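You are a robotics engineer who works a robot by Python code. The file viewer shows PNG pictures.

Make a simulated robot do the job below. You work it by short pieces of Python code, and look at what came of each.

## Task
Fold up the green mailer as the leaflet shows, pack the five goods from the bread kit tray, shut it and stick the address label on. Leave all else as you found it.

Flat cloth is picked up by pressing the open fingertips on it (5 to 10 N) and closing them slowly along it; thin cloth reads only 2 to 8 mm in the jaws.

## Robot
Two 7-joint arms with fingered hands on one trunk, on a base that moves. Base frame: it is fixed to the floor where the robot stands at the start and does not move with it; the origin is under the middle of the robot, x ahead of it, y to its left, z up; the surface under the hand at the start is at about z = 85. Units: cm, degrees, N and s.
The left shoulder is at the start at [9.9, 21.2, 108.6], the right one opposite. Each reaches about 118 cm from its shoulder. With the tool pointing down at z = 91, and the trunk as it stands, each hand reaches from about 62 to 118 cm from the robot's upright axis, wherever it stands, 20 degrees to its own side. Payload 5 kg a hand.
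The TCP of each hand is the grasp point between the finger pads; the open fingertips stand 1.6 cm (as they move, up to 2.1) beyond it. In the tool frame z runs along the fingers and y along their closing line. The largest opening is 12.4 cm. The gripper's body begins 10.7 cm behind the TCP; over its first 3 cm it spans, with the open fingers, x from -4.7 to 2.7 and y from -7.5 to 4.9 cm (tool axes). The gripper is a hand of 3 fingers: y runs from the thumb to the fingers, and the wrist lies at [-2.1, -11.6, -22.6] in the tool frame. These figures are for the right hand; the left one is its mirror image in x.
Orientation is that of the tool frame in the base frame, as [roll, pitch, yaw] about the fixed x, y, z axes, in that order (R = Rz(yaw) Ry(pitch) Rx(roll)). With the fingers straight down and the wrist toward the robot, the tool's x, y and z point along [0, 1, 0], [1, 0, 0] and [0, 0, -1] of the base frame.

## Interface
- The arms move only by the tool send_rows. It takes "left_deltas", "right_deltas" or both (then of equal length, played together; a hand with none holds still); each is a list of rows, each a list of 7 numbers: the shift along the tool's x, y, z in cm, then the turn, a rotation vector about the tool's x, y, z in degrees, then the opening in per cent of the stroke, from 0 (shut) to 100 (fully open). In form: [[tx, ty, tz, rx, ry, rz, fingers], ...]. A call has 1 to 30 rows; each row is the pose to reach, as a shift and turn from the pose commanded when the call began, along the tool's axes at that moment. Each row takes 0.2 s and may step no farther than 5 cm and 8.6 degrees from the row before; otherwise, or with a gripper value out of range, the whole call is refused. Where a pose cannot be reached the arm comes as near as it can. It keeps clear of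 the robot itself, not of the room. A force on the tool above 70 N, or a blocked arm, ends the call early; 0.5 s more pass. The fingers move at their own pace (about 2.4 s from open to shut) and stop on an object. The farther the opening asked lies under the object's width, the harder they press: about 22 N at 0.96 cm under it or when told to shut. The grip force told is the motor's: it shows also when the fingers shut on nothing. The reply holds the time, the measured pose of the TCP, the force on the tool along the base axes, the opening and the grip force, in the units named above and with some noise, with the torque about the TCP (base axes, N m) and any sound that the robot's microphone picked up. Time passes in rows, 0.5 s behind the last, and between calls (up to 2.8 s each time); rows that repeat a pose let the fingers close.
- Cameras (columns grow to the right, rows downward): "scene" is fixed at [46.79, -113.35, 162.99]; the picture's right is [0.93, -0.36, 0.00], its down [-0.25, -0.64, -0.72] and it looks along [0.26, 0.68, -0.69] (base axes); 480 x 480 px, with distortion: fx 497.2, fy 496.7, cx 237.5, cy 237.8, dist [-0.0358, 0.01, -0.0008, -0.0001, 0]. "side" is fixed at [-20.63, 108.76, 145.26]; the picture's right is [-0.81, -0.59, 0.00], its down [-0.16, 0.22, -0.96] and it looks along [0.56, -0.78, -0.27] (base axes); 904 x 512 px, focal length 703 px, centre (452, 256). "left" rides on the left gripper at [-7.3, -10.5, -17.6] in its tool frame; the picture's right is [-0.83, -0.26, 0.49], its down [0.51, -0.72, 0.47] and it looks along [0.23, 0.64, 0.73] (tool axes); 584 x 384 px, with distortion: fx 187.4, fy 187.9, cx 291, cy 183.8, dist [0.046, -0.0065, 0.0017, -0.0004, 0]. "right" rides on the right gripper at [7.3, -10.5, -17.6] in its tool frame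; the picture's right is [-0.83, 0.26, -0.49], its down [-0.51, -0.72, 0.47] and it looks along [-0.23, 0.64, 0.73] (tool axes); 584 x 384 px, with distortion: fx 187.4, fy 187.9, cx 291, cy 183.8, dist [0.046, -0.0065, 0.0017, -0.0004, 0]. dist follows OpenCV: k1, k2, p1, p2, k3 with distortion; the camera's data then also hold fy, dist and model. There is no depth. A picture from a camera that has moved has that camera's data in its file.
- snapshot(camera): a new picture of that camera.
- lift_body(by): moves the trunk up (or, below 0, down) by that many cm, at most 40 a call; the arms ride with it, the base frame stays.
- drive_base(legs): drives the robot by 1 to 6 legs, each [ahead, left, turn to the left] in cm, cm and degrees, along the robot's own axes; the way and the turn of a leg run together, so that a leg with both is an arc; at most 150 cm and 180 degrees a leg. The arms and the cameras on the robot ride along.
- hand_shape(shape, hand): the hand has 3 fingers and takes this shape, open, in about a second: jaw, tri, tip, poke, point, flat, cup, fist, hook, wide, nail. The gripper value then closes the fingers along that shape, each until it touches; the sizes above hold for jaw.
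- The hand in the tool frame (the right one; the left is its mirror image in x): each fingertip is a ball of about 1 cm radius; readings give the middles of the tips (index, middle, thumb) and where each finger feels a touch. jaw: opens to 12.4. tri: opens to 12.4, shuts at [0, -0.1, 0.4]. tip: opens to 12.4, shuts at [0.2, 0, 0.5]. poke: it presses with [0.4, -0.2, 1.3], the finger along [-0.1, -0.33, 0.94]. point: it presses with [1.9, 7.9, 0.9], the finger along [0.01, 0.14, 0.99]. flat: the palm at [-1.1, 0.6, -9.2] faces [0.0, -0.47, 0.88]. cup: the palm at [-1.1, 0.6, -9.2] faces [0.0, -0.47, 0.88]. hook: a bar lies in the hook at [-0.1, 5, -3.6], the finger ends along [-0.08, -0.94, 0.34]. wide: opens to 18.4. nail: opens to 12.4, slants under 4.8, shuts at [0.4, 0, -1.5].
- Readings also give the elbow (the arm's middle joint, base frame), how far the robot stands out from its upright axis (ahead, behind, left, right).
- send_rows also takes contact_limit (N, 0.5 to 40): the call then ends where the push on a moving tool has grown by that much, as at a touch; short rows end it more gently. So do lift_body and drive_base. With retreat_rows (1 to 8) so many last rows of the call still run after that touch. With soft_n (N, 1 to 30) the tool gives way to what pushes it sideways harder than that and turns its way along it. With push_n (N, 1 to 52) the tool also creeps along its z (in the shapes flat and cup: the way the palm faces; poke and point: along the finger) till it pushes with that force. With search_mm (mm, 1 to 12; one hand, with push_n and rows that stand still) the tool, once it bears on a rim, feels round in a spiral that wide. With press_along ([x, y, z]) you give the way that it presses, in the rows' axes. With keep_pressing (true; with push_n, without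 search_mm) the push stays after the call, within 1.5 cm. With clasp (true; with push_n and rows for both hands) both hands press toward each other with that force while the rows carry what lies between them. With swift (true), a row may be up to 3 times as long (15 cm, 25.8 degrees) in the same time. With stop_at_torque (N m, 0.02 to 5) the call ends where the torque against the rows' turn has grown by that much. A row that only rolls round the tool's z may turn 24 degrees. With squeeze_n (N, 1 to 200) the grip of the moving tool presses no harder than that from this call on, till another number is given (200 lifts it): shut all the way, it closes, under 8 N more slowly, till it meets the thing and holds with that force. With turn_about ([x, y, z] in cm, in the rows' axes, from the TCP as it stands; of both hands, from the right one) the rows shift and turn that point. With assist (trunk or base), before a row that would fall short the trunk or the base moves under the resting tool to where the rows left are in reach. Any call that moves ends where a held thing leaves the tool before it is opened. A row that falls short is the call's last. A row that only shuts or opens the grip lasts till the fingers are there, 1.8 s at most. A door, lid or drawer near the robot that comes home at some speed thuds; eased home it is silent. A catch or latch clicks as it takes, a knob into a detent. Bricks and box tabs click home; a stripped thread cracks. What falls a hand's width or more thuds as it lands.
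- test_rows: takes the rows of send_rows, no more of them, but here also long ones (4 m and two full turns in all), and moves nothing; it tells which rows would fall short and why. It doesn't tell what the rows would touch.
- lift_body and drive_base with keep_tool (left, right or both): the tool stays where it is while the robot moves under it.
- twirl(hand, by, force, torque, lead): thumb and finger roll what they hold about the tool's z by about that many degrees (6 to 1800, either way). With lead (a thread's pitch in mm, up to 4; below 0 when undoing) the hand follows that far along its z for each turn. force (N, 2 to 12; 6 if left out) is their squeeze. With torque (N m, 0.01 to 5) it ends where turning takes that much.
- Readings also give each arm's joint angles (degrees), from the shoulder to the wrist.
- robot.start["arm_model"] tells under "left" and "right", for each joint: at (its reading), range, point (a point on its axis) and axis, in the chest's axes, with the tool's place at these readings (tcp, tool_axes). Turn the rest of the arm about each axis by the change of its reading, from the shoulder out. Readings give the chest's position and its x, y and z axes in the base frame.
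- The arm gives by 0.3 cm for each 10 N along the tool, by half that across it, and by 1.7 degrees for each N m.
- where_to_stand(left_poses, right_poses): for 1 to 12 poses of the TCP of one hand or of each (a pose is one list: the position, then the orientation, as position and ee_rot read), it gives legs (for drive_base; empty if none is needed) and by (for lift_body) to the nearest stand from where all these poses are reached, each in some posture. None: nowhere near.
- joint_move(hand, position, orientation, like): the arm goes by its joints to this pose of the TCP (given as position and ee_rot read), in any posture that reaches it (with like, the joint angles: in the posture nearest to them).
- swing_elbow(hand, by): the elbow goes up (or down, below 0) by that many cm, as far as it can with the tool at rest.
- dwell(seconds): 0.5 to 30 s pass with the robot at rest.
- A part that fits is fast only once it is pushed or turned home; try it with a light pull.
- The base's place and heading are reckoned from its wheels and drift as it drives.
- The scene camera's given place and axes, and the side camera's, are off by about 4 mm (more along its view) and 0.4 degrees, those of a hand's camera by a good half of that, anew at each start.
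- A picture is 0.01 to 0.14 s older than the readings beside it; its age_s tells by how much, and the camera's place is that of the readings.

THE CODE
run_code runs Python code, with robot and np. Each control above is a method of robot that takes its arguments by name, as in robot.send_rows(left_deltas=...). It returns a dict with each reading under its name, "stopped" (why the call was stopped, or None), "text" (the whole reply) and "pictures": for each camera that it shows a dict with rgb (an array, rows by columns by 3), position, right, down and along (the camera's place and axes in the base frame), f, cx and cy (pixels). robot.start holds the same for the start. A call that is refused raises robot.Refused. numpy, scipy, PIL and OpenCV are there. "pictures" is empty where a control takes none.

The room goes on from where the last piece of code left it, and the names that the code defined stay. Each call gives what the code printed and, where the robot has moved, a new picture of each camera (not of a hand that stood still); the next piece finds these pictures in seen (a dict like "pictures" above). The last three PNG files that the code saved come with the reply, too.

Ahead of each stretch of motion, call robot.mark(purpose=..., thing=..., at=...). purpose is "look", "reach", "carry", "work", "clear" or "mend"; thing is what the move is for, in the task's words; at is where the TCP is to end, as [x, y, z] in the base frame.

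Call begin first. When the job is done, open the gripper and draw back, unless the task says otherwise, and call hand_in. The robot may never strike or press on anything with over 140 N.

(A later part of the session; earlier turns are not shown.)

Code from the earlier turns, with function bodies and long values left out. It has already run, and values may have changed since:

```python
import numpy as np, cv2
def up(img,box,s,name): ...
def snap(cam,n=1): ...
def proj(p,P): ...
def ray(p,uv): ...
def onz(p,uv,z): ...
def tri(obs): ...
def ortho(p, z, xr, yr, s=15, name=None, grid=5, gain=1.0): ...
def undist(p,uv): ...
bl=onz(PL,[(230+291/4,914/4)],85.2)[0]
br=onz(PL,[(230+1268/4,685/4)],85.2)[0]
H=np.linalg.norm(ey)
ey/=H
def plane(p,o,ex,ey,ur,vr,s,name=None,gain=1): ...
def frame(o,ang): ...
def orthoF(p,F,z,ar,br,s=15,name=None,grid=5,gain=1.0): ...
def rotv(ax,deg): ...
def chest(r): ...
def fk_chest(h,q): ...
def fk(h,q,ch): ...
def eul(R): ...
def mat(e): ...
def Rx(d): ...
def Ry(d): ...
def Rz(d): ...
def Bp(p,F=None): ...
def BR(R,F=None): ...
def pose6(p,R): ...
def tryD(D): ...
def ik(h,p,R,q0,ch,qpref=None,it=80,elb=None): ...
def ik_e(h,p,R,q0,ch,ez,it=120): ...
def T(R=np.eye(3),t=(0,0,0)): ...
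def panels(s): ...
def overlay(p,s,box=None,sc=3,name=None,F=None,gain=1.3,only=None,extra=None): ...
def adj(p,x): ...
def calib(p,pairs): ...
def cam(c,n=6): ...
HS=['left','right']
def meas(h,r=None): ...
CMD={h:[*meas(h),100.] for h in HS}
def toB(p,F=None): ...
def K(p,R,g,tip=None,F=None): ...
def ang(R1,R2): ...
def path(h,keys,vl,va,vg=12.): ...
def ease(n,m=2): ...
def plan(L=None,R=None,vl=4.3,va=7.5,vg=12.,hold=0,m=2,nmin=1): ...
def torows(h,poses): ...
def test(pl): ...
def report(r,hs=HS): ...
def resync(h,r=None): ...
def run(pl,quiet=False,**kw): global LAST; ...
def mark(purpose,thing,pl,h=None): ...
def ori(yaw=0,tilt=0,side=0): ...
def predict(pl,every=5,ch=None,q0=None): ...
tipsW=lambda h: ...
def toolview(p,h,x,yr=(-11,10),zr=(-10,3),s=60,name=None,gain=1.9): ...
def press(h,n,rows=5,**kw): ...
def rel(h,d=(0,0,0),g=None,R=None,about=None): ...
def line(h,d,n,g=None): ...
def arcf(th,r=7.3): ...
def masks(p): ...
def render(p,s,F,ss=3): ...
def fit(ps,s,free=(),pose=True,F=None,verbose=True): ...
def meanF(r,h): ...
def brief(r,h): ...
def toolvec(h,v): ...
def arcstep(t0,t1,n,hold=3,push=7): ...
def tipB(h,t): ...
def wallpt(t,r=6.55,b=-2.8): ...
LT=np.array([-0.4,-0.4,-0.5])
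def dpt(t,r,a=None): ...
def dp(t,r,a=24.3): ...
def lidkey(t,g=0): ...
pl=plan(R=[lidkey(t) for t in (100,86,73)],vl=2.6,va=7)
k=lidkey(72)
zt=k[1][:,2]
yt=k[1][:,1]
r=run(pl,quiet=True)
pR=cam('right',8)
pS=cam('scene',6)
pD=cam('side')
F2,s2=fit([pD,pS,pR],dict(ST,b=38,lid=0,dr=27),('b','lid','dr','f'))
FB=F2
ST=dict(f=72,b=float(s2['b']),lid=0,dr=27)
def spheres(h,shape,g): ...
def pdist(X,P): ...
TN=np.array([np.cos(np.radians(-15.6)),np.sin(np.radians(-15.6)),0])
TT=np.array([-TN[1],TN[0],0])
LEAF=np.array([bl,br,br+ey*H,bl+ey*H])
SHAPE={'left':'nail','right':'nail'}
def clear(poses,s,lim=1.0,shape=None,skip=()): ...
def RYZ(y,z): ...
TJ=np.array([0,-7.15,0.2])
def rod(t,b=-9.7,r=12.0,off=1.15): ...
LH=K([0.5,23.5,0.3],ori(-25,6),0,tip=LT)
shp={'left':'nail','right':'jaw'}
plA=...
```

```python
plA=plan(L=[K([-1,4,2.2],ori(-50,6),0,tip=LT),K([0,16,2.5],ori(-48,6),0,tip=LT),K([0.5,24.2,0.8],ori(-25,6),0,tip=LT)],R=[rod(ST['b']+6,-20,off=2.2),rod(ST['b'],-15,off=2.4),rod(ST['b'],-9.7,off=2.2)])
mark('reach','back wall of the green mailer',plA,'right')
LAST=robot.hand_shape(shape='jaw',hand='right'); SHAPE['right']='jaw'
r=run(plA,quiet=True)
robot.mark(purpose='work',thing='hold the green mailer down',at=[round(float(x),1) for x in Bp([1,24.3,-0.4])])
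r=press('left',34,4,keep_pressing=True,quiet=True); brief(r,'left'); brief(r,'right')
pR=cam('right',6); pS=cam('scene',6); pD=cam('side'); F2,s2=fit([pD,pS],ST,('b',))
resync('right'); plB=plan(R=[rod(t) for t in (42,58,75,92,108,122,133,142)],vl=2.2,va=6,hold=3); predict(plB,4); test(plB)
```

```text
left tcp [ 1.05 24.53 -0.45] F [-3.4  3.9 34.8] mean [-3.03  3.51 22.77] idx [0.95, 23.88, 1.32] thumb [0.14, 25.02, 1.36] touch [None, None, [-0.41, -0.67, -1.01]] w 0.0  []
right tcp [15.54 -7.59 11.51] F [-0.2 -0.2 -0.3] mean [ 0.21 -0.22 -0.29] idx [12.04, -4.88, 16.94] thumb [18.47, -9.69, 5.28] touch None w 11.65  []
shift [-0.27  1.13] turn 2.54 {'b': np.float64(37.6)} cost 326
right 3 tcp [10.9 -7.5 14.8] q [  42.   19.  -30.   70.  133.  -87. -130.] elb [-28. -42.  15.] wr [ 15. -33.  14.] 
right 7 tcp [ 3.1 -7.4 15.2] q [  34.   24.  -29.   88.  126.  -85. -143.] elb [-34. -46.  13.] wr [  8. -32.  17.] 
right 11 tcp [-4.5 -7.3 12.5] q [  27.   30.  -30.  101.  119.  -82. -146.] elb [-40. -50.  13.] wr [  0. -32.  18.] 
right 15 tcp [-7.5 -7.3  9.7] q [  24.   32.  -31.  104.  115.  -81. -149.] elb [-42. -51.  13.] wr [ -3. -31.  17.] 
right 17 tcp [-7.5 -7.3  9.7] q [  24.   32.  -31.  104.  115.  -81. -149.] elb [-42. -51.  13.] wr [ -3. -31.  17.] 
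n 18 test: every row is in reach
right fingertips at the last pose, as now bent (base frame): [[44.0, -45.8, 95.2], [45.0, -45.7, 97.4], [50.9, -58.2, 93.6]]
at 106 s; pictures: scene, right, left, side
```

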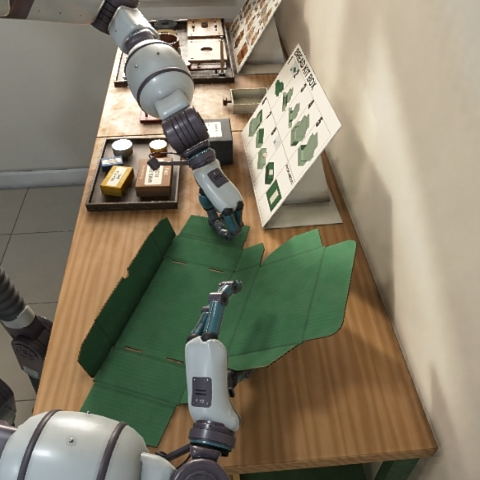

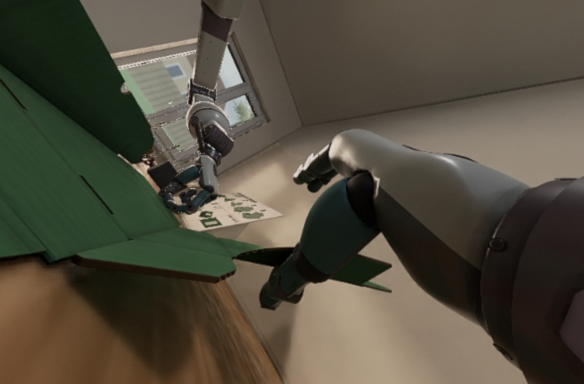

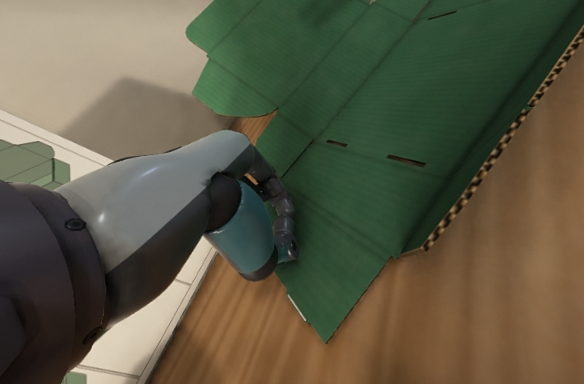

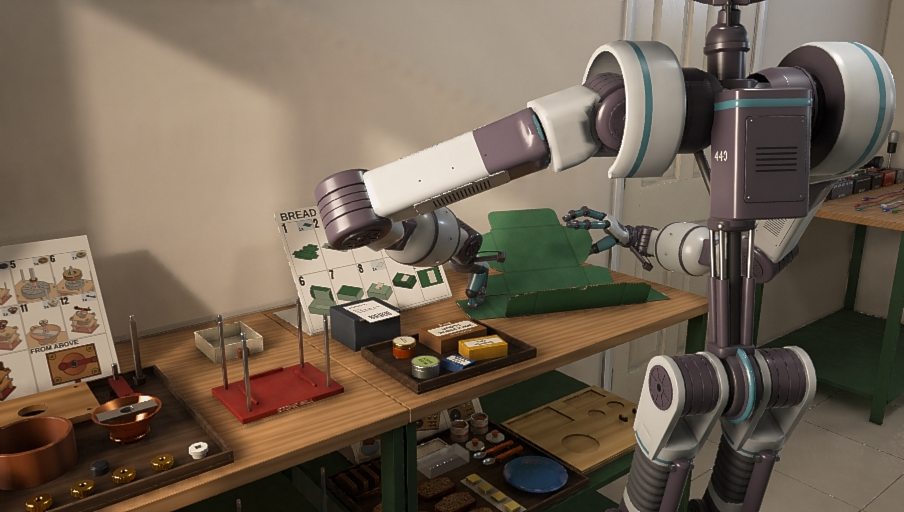

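```python
FB=F2
def rod(t,b=None,r=12.0,off=1.15):
    tt=np.radians(t); psi=np.radians(np.interp(t,[35,90,143],[25,62,74]))
    b=np.interp(t,[42,80],[-11.5,-10.2]) if b is None else b
    z=[np.interp(t,[35,60,90,143],[.10,.02,.08,.28]),.93,np.interp(t,[35,60,90,143],[-.28,-.16,-.2,-.33])]
    return K([7.9+r*np.cos(tt)+off*np.sin(tt),b,0.15+r*np.sin(tt)-off*np.cos(tt)],RYZ([-np.sin(psi),0,np.cos(psi)],z),100,tip=TJ)
LH=(*meas('left'),0)
for t in (42,58,75,95,110,125,135,142): print(t,clear({'left':LH,'right':rod(t)},dict(ST,b=t),skip=('il',)))
plB=plan(R=[rod(t) for t in (44,58,75,92,108,122,133,142)],vl=2.2,va=6,hold=3); predict(plB,6); test(plB)
mark('work','back wall of the green mailer',plB); r=run(plB,quiet=True); brief(r,'right'); brief(r,'left')
pS=cam('scene',6); pD=cam('side'); F2,s2=fit([pD,pS],dict(ST,b=136,lid=7,dr=35),('b','lid')); overlay(pS,s2,(0,150,330,480),3,'a.png',gain=1.4,F=F2)
```

```text
42 l.idx1/tl:0.6 l.thtip/table:0.1 r.thtip/lid:0.0 r.thtip/dr:0.0
58 l.idx1/tl:0.6 l.thtip/table:0.1 r.thtip/lid:-0.0 r.thtip/dr:0.0
75 l.idx1/tl:0.6 l.thtip/table:0.1 r.th1/lid:-0.1 r.th1/dr:-0.1
95 l.idx2/bl:0.3 l.idx1/tl:0.6 l.thtip/table:0.1 r.th1/lid:-0.1 r.th1/dr:-0.1
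110 l.idx2/bl:-0.3 l.idx1/tl:0.6 l.thtip/table:0.1 r.th1/lid:-0.1 r.th1/dr:-0.0
125 l.idx2/bl:0.0 l.idx1/tl:0.6 l.thtip/table:0.1 r.th1/lid:-0.0 r.th1/dr:0.0
135 l.idx2/bl:0.2 l.idx1/tl:0.6 l.thtip/table:0.1 r.thtip/lid:0.0 r.th1/dr:0.0
142 l.idx2/bl:0.4 l.idx1/tl:0.6 l.thtip/table:0.1 r.thtip/lid:0.0 r.th1/dr:0.1
right 5 tcp [ 7.7 -9.6 15.6] q [  45.   17.  -32.   64.  135. -103. -136.] elb [-27. -41.  17.] wr [ 17. -33.  14.] 
right 11 tcp [-4.5 -8.3 12.8] q [  30.   27.  -30.   96.  120.  -90. -146.] elb [-39. -48.  13.] wr [  2. -32.  18.] 
right 17 tcp [-7.5 -8.   9.8] q [  25.   30.  -30.  102.  115.  -86. -149.] elb [-43. -49.  12.] wr [ -2. -32.  17.] 
n 18 test: every row is in reach
right fingertips at the last pose, as now bent (base frame): [[43.8, -46.0, 95.3], [44.7, -45.8, 97.5], [51.5, -57.9, 93.5]]
right tcp [-7.51 -8.09  9.97] F [1.6 0.9 2.4] mean [ 2.06 -0.3   2.17] idx [-14.02, -5.51, 10.25] thumb [-1.02, -10.21, 8.67] touch [None, None, [0.84, -6.52, 0.1]] w 11.28  []
left tcp [ 2.37 23.28 -0.46] F [-3.5  4.3 33.1] mean [-3.35  4.56 32.98] idx [2.24, 22.62, 1.31] thumb [1.31, 23.79, 1.3] touch [None, None, [-0.48, -0.63, -1.05]] w 0.0  []
shift [-0.21  0.15] turn -0.32 {'b': np.float64(135.6), 'lid': np.float64(11.4)} cost 314
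at 112 s; pictures: scene, right, side, a.png
```

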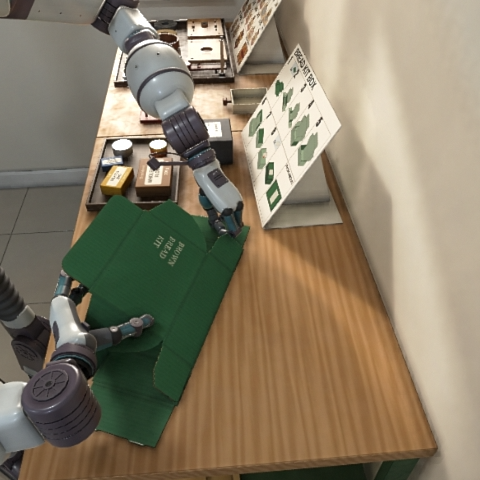

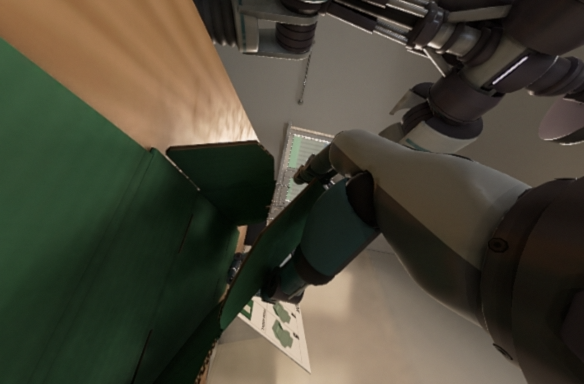

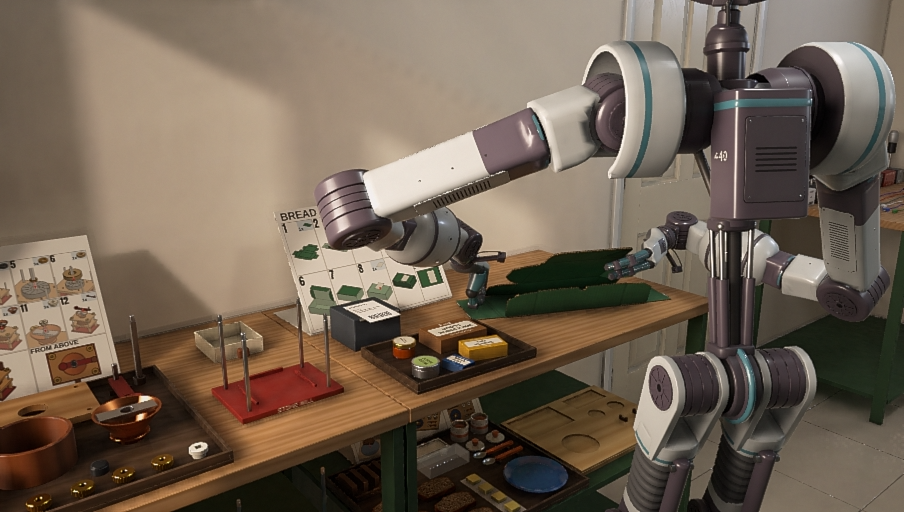

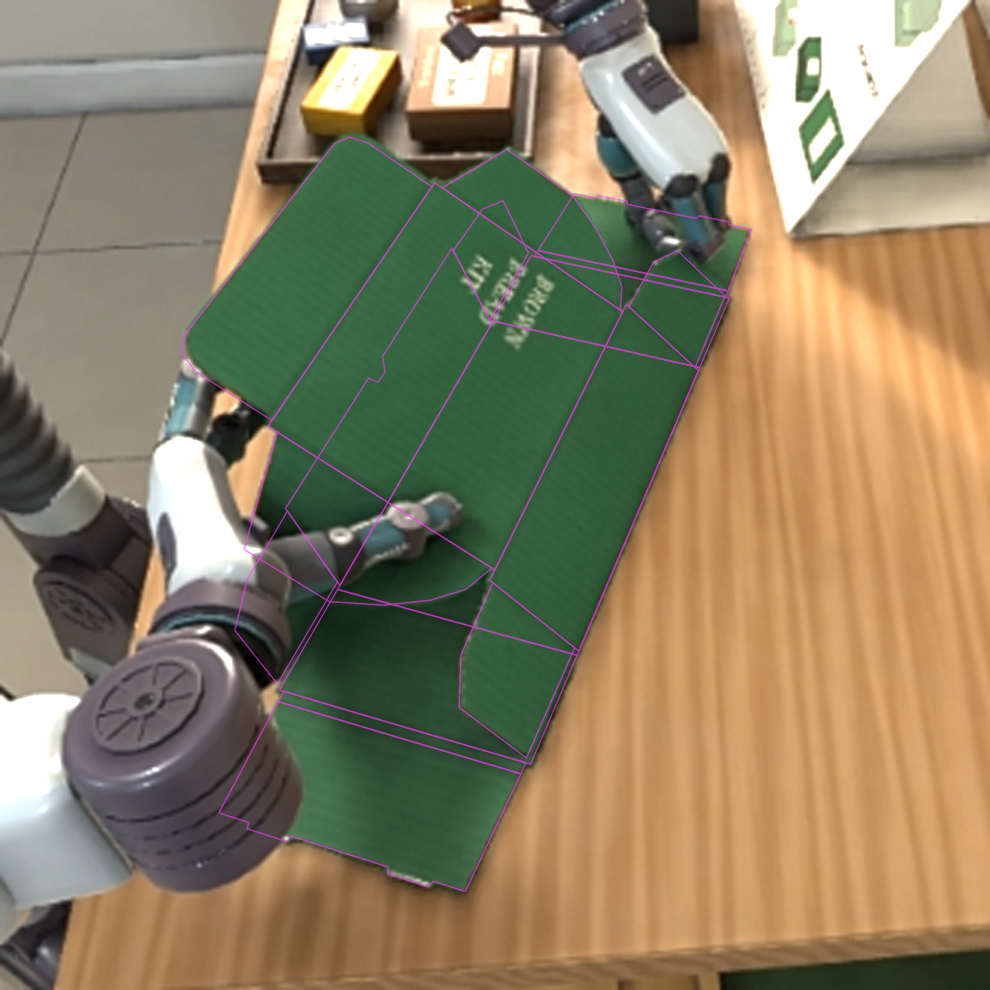

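```python
FB=F2
pl={'right':[rod(t) for t in (145,148,149,149)]}
print(clear({'right':rod(149)},dict(ST,b=141,lid=14,dr=35)))
mark('work','back wall of the green mailer',pl); r=run(pl,quiet=True); brief(r,'right')
pD=cam('side',4); pS=cam('scene',4); fit([pD,pS],dict(ST,b=141,lid=14,dr=35),('b','lid'))
pl=plan(R=[rod(t) for t in (135,115,95,78,64)]+[rod(56,b=-13.5,off=1.8)],vl=3.0,va=7)
mark('clear','back wall of the green mailer',pl); r=run(pl,quiet=True); brief(r,'right')
pS=cam('scene',6); pD=cam('side'); pL=cam('left'); F2,s2=fit([pD,pS,pL],dict(ST,b=62,lid=0,dr=30),('b','lid')); overlay(pS,s2,(40,150,400,480),3,'a.png',gain=1.4,F=F2)
```

```text
r.thtip/lid:-0.5 r.mid2/tuck:-1.2 r.th1/dr:-0.3
right tcp [-8.23 -8.17  8.91] F [1.4 0.1 6.5] mean None idx [-14.74, -5.57, 9.06] thumb [-1.63, -10.27, 7.85] touch [None, [-2.6, 6.8, -5.82], [0.62, -6.66, 0.1]] w 11.43  []
shift [-0.22 -0.02] turn -0.64 {'b': np.float64(140.0), 'lid': np.float64(12.3)} cost 298
right tcp [ 11.79 -12.48  14.56] F [ 0.4  0.  -0.9] mean None idx [6.75, -10.93, 19.17] thumb [16.23, -13.46, 9.06] touch None w 11.63  []
shift [-0.27  0.06] turn -0.5 {'b': np.float64(67.9), 'lid': np.float64(2.4)} cost 994
at 118 s; pictures: scene, right, side, a.png
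```

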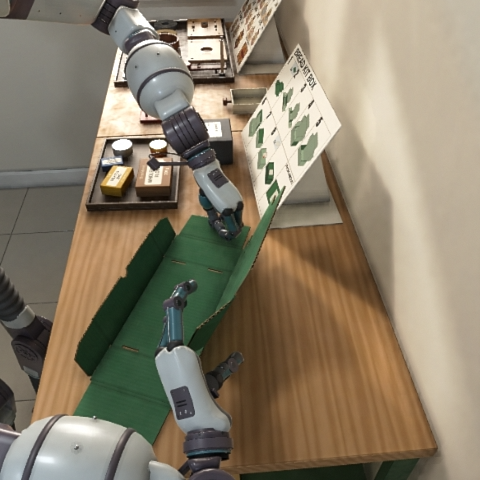

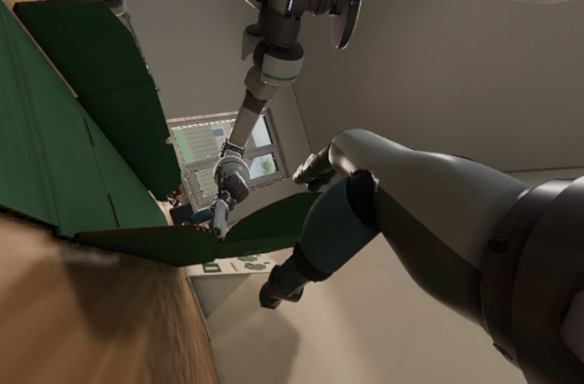

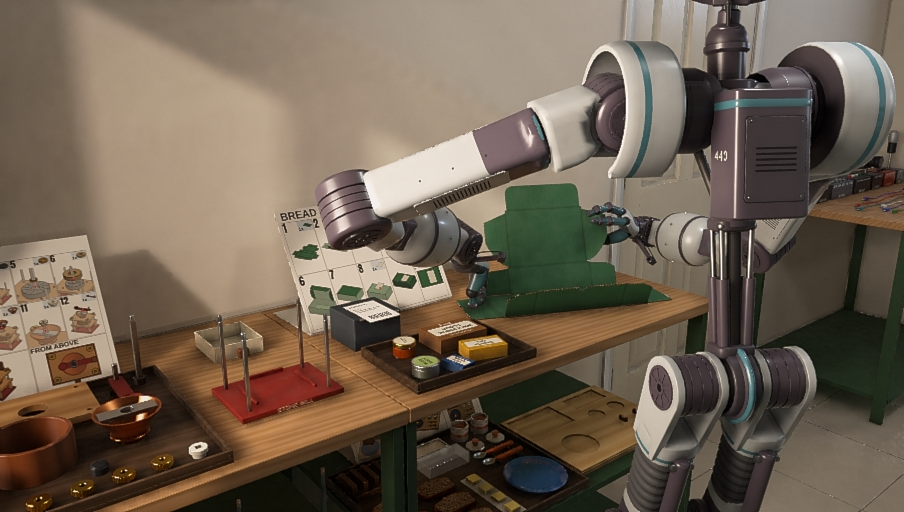

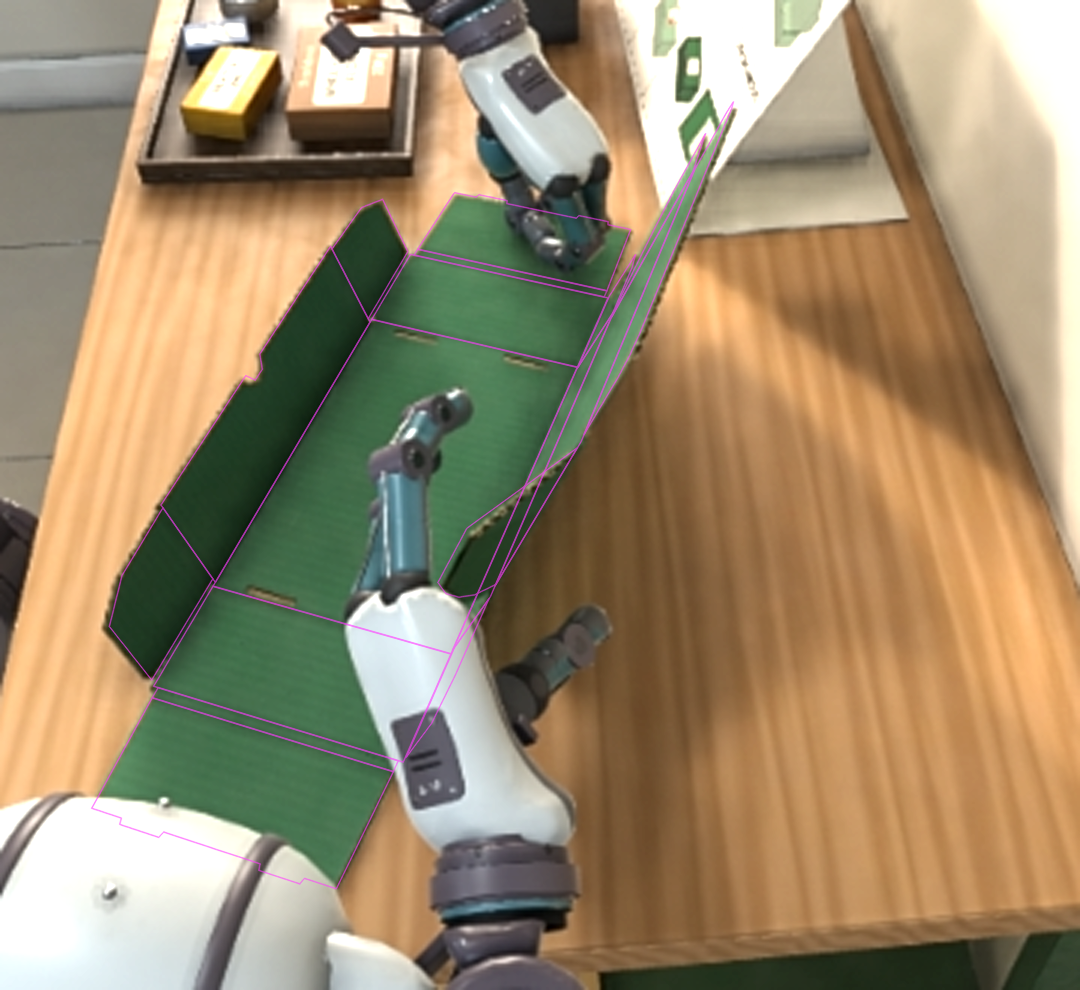

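```python
FB=F2; ST=dict(f=72,b=68,lid=1.5,dr=30)
def earpt(w,sd,phi,r=5.9,u=3.9,off=1.15,th=None):
    sg=1 if w=='b' else -1; th=ST[w] if th is None else th; p=np.radians(phi)
    v=np.array([sg*u,sd*(11.9+r*np.cos(p)+off*np.sin(p)),r*np.sin(p)-off*np.cos(p)])
    return np.array([sg*7.9,0,0.15])+Ry(-sg*th)@v
def ek(w,sd,phi,yaw,tilt,**kw): return K(earpt(w,sd,phi,**kw),ori(yaw,tilt),100,tip=TJ)
KB=[(-8,122,55),(20,120,53),(45,114,50),(70,106,48),(95,98,46),(118,94,45)]
KF=[(-10,72,45),(20,74,45),(45,78,45),(70,83,45),(95,88,45),(118,92,45)]
for ph,y,t in KB: print('b',ph,clear({'right':ek('b',-1,ph,y,t)},dict(ST,br=max(ph,0))))
for ph,y,t in KF: print('f',ph,clear({'right':ek('f',-1,ph,y,t)},dict(ST,br=59,fr=max(ph,0))))
resync('right')
pl0=plan(R=[K([15.2,-17.5,7],FB['R'].T@CMD['right'][1],100,tip=TJ),ek('b',-1,-14,122,55)])
for k in pl0['right']: print(clear({'right':k},ST))
pl=plan(R=[K([15.2,-17.5,7],FB['R'].T@CMD['right'][1],100,tip=TJ)]+[ek('b',-1,*k) for k in KB],vl=2.2); predict(pl,4); test(pl)
```

```text
b -8 r.thtip/br:0.8 r.mid3/dr:-0.7
b 20 r.thtip/br:-0.1 r.mid3/dr:0.2
b 45 r.thtip/br:-0.1
b 70 r.thtip/br:-0.1
b 95 r.thtip/br:-0.1
b 118 r.thtip/br:-0.1
f -10 r.th1/fr:0.9
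f 20 r.thtip/fr:-0.0
f 45 r.thtip/fr:-0.1
f 70 r.thtip/fr:-0.1
f 95 r.thtip/fr:-0.1
f 118 r.thtip/fr:-0.1





r.mid2/dr:0.8
r.mid3/dr:-0.5
r.mid3/dr:-1.2
r.mid3/dr:-1.1
r.mid3/dr:-1.1
right 3 tcp [ 10.3 -16.3  11.5] q [  49.   18.  -33.   51.  138. -109. -131.] elb [-24. -42.  19.] wr [ 19. -40.   9.] 
right 7 tcp [  9.8 -14.8   9.5] q [  56.   15.  -43.   43.  133. -112. -111.] elb [-19. -41.  22.] wr [ 23. -36.  11.] 
right 11 tcp [  4.8 -13.3  10.5] q [ 50.  24. -45.  67. 130. -97. -92.] elb [-25. -47.  20.] wr [ 18. -35.  16.] 
right 15 tcp [ 3.5 -5.9 11.2] q [ 41.  29. -43.  90. 121. -66. -80.] elb [-32. -50.  17.] wr [  8. -30.  19.] 
right 16 tcp [ 3.7 -5.2 11.1] q [ 41.  29. -44.  90. 120. -64. -79.] elb [-32. -50.  17.] wr [  7. -29.  19.] 
n 17 test: every row is in reach
right fingertips at the last pose, as now bent (base frame): [[59.8, -51.2, 100.8], [61.9, -52.4, 100.9], [54.6, -60.0, 91.0]]
at 120 s; pictures: scene, side
```

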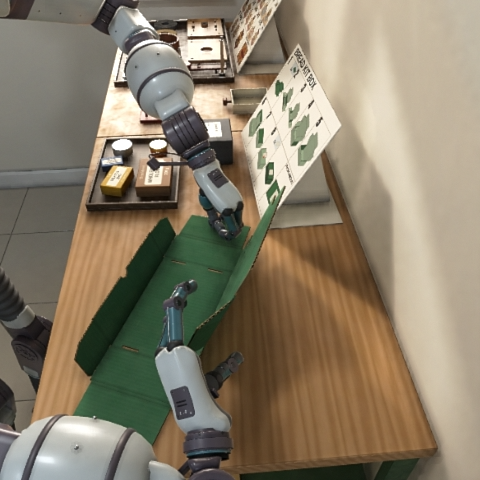

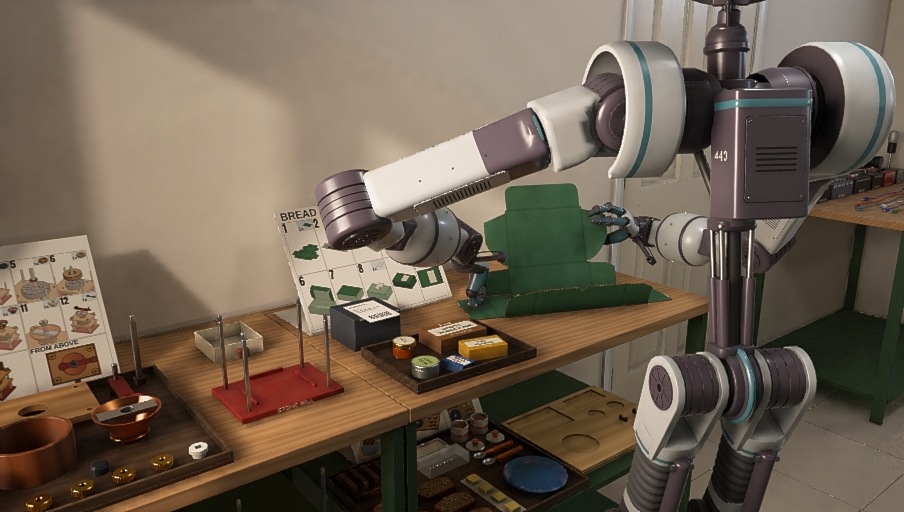

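```python
def ek(w,sd,phi,yaw,tilt,roll=0,g=100,**kw): return K(earpt(w,sd,phi,**kw),Ry(-roll)@ori(yaw,tilt),g,tip=TJ)
KB=[(-10,104,60,32),(20,106,56,26),(45,104,52,18),(70,100,48,10),(95,96,46,4),(118,92,45,0)]
for k in KB: print('b',k[0],clear({'right':ek('b',-1,*k)},dict(ST,br=max(k[0],0))))
pre=K([15.0,-16.8,6.5],FB['R'].T@CMD['right'][1],100,tip=TJ)
pl=plan(R=[pre]+[ek('b',-1,*k) for k in KB],vl=2.2,hold=1)
print([clear({'right':k},ST) for k in pl['right'][:6]]); predict(pl,6)
mark('work','right back ear of the green mailer',pl); r=run(pl,quiet=True); brief(r,'right')
pS=cam('scene',4); pR=cam('right',6); pL=cam('left',6)
overlay(pL,dict(ST,br=118),(200,0,584,300),2.8,'a.png',gain=1.7)
```

```text
b -10 r.th1/br:0.3
b 20 r.thtip/br:-0.0
b 45 r.thtip/br:-0.0
b 70 r.thtip/br:-0.1
b 95 r.thtip/br:-0.1
b 118 r.thtip/br:-0.1
['', '', '', '', '', '']
right 5 tcp [  8.2 -14.5   8.3] q [  44.   24.  -35.   67.  129.  -94. -126.] elb [-29. -46.  17.] wr [ 15. -39.  12.] 
right 11 tcp [ 3.  -7.2 11.2] q [ 40.  30. -42.  91. 121. -66. -83.] elb [-33. -51.  17.] wr [  7. -31.  19.] 
right 14 tcp [ 3.9 -5.2 11.1] q [ 40.  29. -43.  91. 119. -62. -79.] elb [-32. -50.  17.] wr [  7. -29.  19.] 
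right tcp [ 4.05 -5.3  11.08] F [ 0.1 -1.1 -0.6] mean None idx [3.03, -0.01, 15.57] thumb [4.2, -10.04, 6.15] touch [None, None, [-0.44, -6.33, 0.91]] w 11.17  []
at 123 s; pictures: scene, right, side, a.png
```

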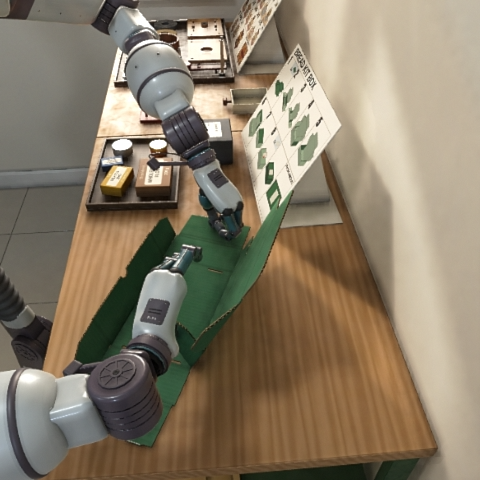

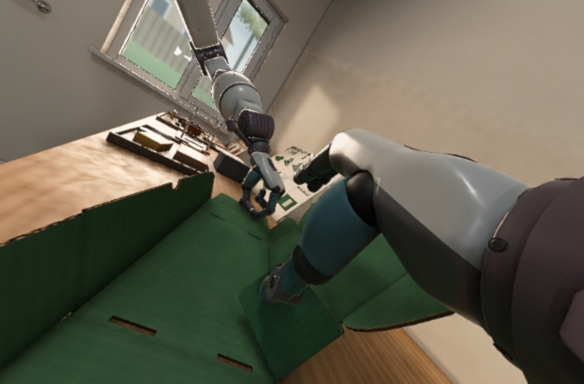

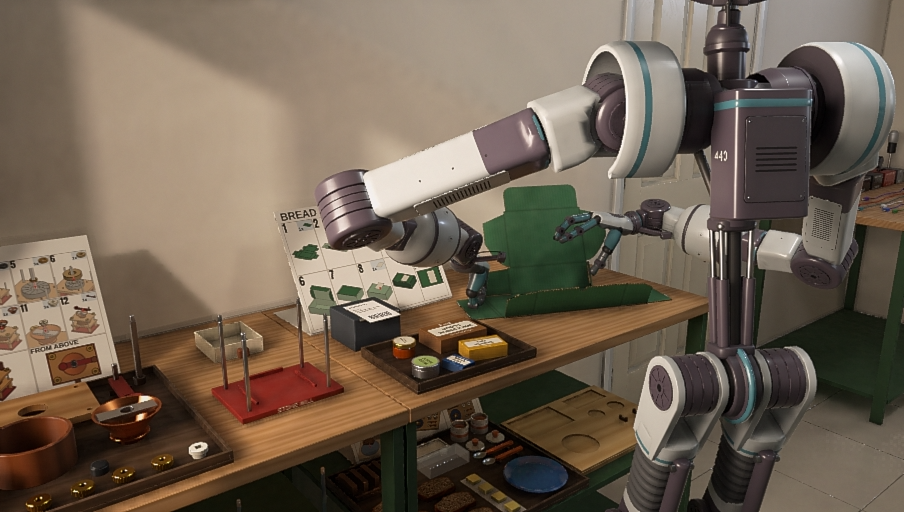

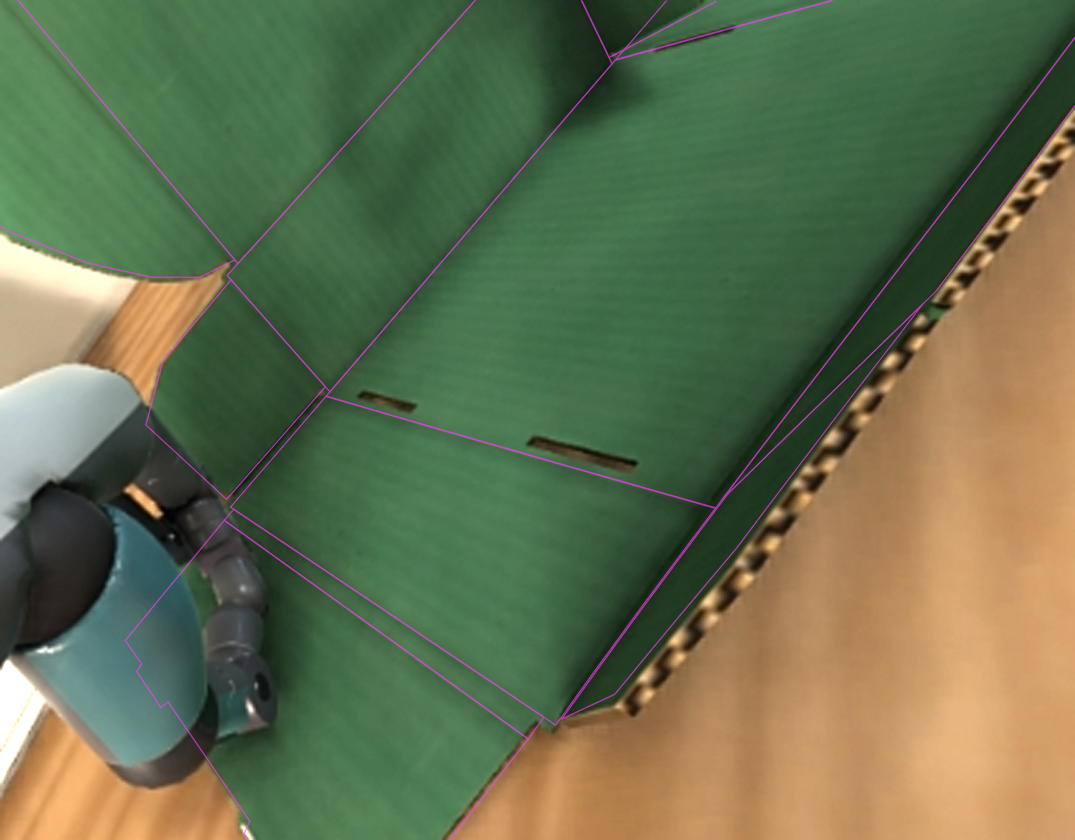

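```python
KF=[(-10,76,45),(20,76,45),(45,79,45),(70,83,45),(95,88,45),(118,92,45)]
keys=[ek('b',-1,90,90,45,r=6.2),K([1,-16.5,5.3],ori(86,45),100,tip=TJ),K([-5,-21,4.4],ori(80,45),100,tip=TJ),K([-9.3,-21.2,3.8],ori(77,45),100,tip=TJ),K([-11.6,-19.6,3.3],ori(76,45),100,tip=TJ)]+[ek('f',-1,*k) for k in KF]
pl=plan(R=keys,vl=2.3,hold=1)
print([clear({'right':k},dict(ST,br=59),lim=0.4) for k in pl['right'][3:16]]); predict(pl,6)
mark('work','right front ear of the green mailer',pl); r=run(pl,quiet=True); brief(r,'right')
pS=cam('scene',4); pR=cam('right',6); pD=cam('side',4)
overlay(pR,dict(ST,br=59,fr=118),(0,0,584,384),2,'a.png',gain=1.7)
```

```text
['r.thtip/br:0.3', '', '', '', '', '', '', '', '', 'r.th1/fr:-1.2', '', '', '']
right 5 tcp [ -1.  -14.3  10.1] q [ 29.  40. -35. 102. 121. -56. -80.] elb [-42. -57.  17.] wr [ -2. -39.  18.] 
right 11 tcp [ -9.9 -12.7   8.4] q [ 15.  46. -33. 116. 117. -42. -79.] elb [-51. -60.  18.] wr [-14. -37.  16.] 
right 17 tcp [-3.6 -5.9 10.9] q [ 33.  35. -42. 103. 117. -57. -76.] elb [-38. -54.  16.] wr [ -1. -30.  19.] 
right 19 tcp [-3.8 -5.2 10.8] q [ 33.  34. -42. 103. 117. -58. -76.] elb [-38. -53.  16.] wr [ -1. -29.  19.] 
right tcp [-3.64 -5.19 10.95] F [-0.2 -0.8  0. ] mean None idx [-4.63, 0.07, 15.47] thumb [-3.61, -9.86, 6.07] touch [None, None, [0.52, -6.21, 0.96]] w 11.16  []
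at 128 s; pictures: scene, right, side, a.png
```

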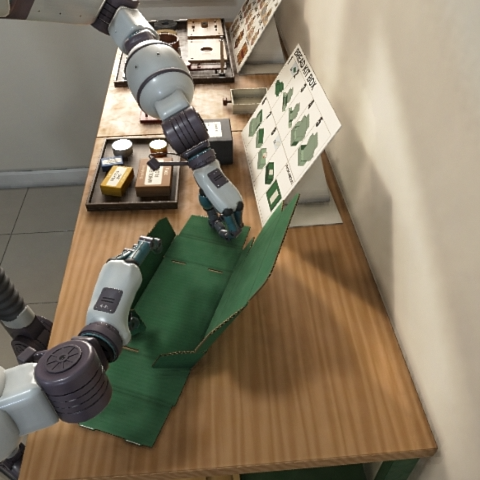

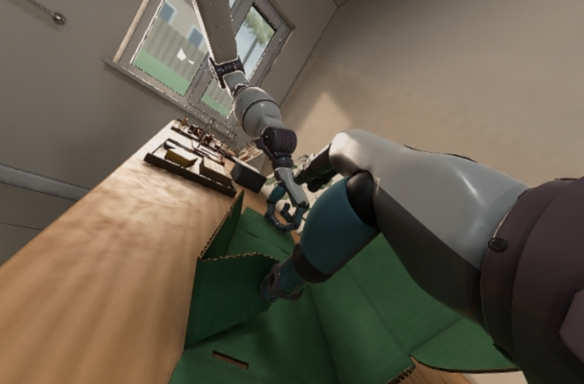

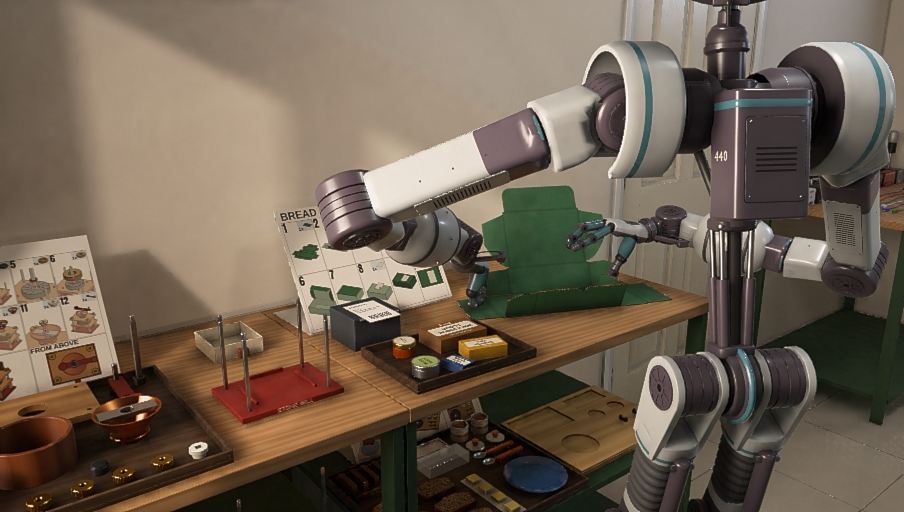

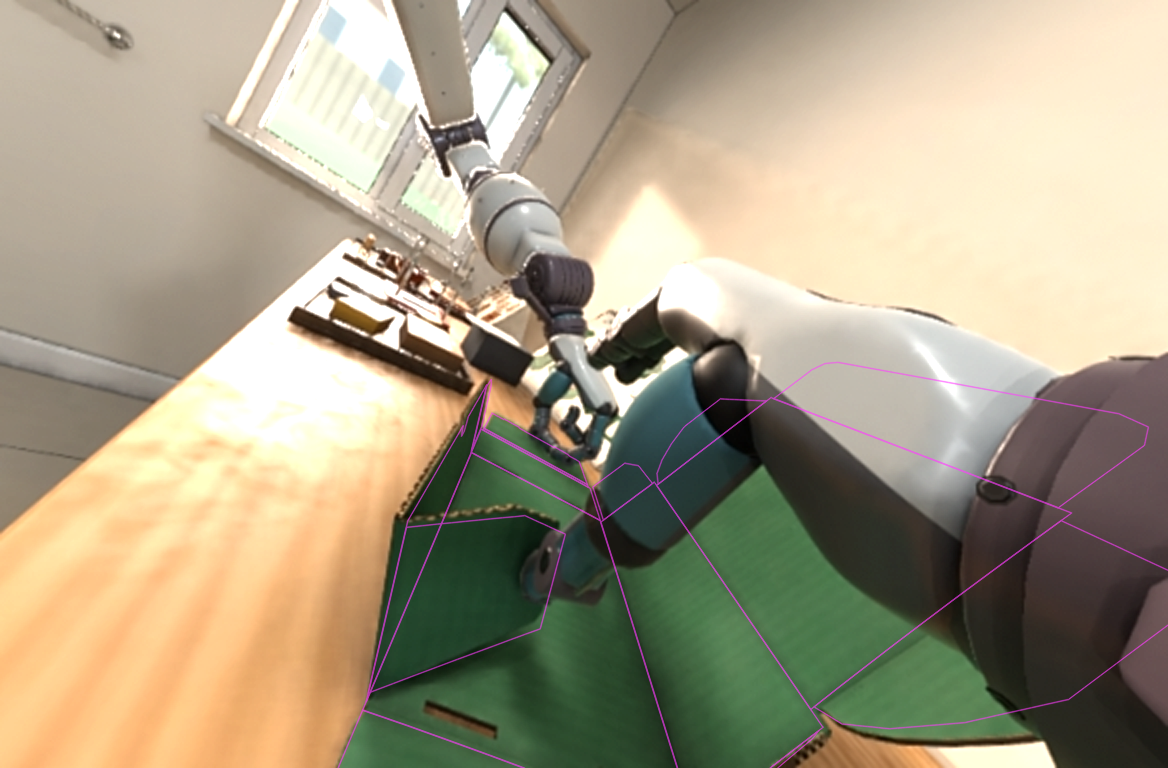

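```python
keys=[ek('f',-1,90,88,45,r=6.2),K([-2,-17,5.0],ori(84,44),100,tip=TJ),K([-2,-22.8,3.5],ori(80,42),100,tip=TJ),K([-2,-23.5,1.8],ori(80,42),100,tip=TJ)]
pl=plan(R=keys,vl=3); print(clear({'right':keys[-1]},dict(ST,br=55,fr=55)))
mark('reach','right side panel of the green mailer',pl); r=run(pl,quiet=True); brief(r,'right')
pS=cam('scene',8); pR=cam('right',8); pD=cam('side',6); pL=cam('left',4)
F2,s2=fit([pS,pD,pR],dict(ST,b=62,br=50,fr=55),('f','b','lid','br','fr'))
overlay(pR,s2,(0,60,400,384),2.8,'a.png',gain=1.9,F=F2); overlay(pS,s2,(40,150,340,480),3.2,'b.png',gain=1.5,F=F2)
```

```text
r.thtip/ir:0.5 r.thtip/table:0.7
right tcp [ -1.01 -18.51   6.96] F [ 0.5  0.8 -0.5] mean None idx [-0.87, -12.93, 11.2] thumb [-1.94, -23.63, 1.95] touch None w 11.9  []
shift [ 0.18 -0.07] turn -0.14 {'f': np.float64(68.5), 'b': np.float64(63.8), 'lid': np.float64(1.1), 'br': np.float64(60.6), 'fr': np.float64(56.7)} cost 919
at 130 s; pictures: scene, right, side, a.png, b.png
```

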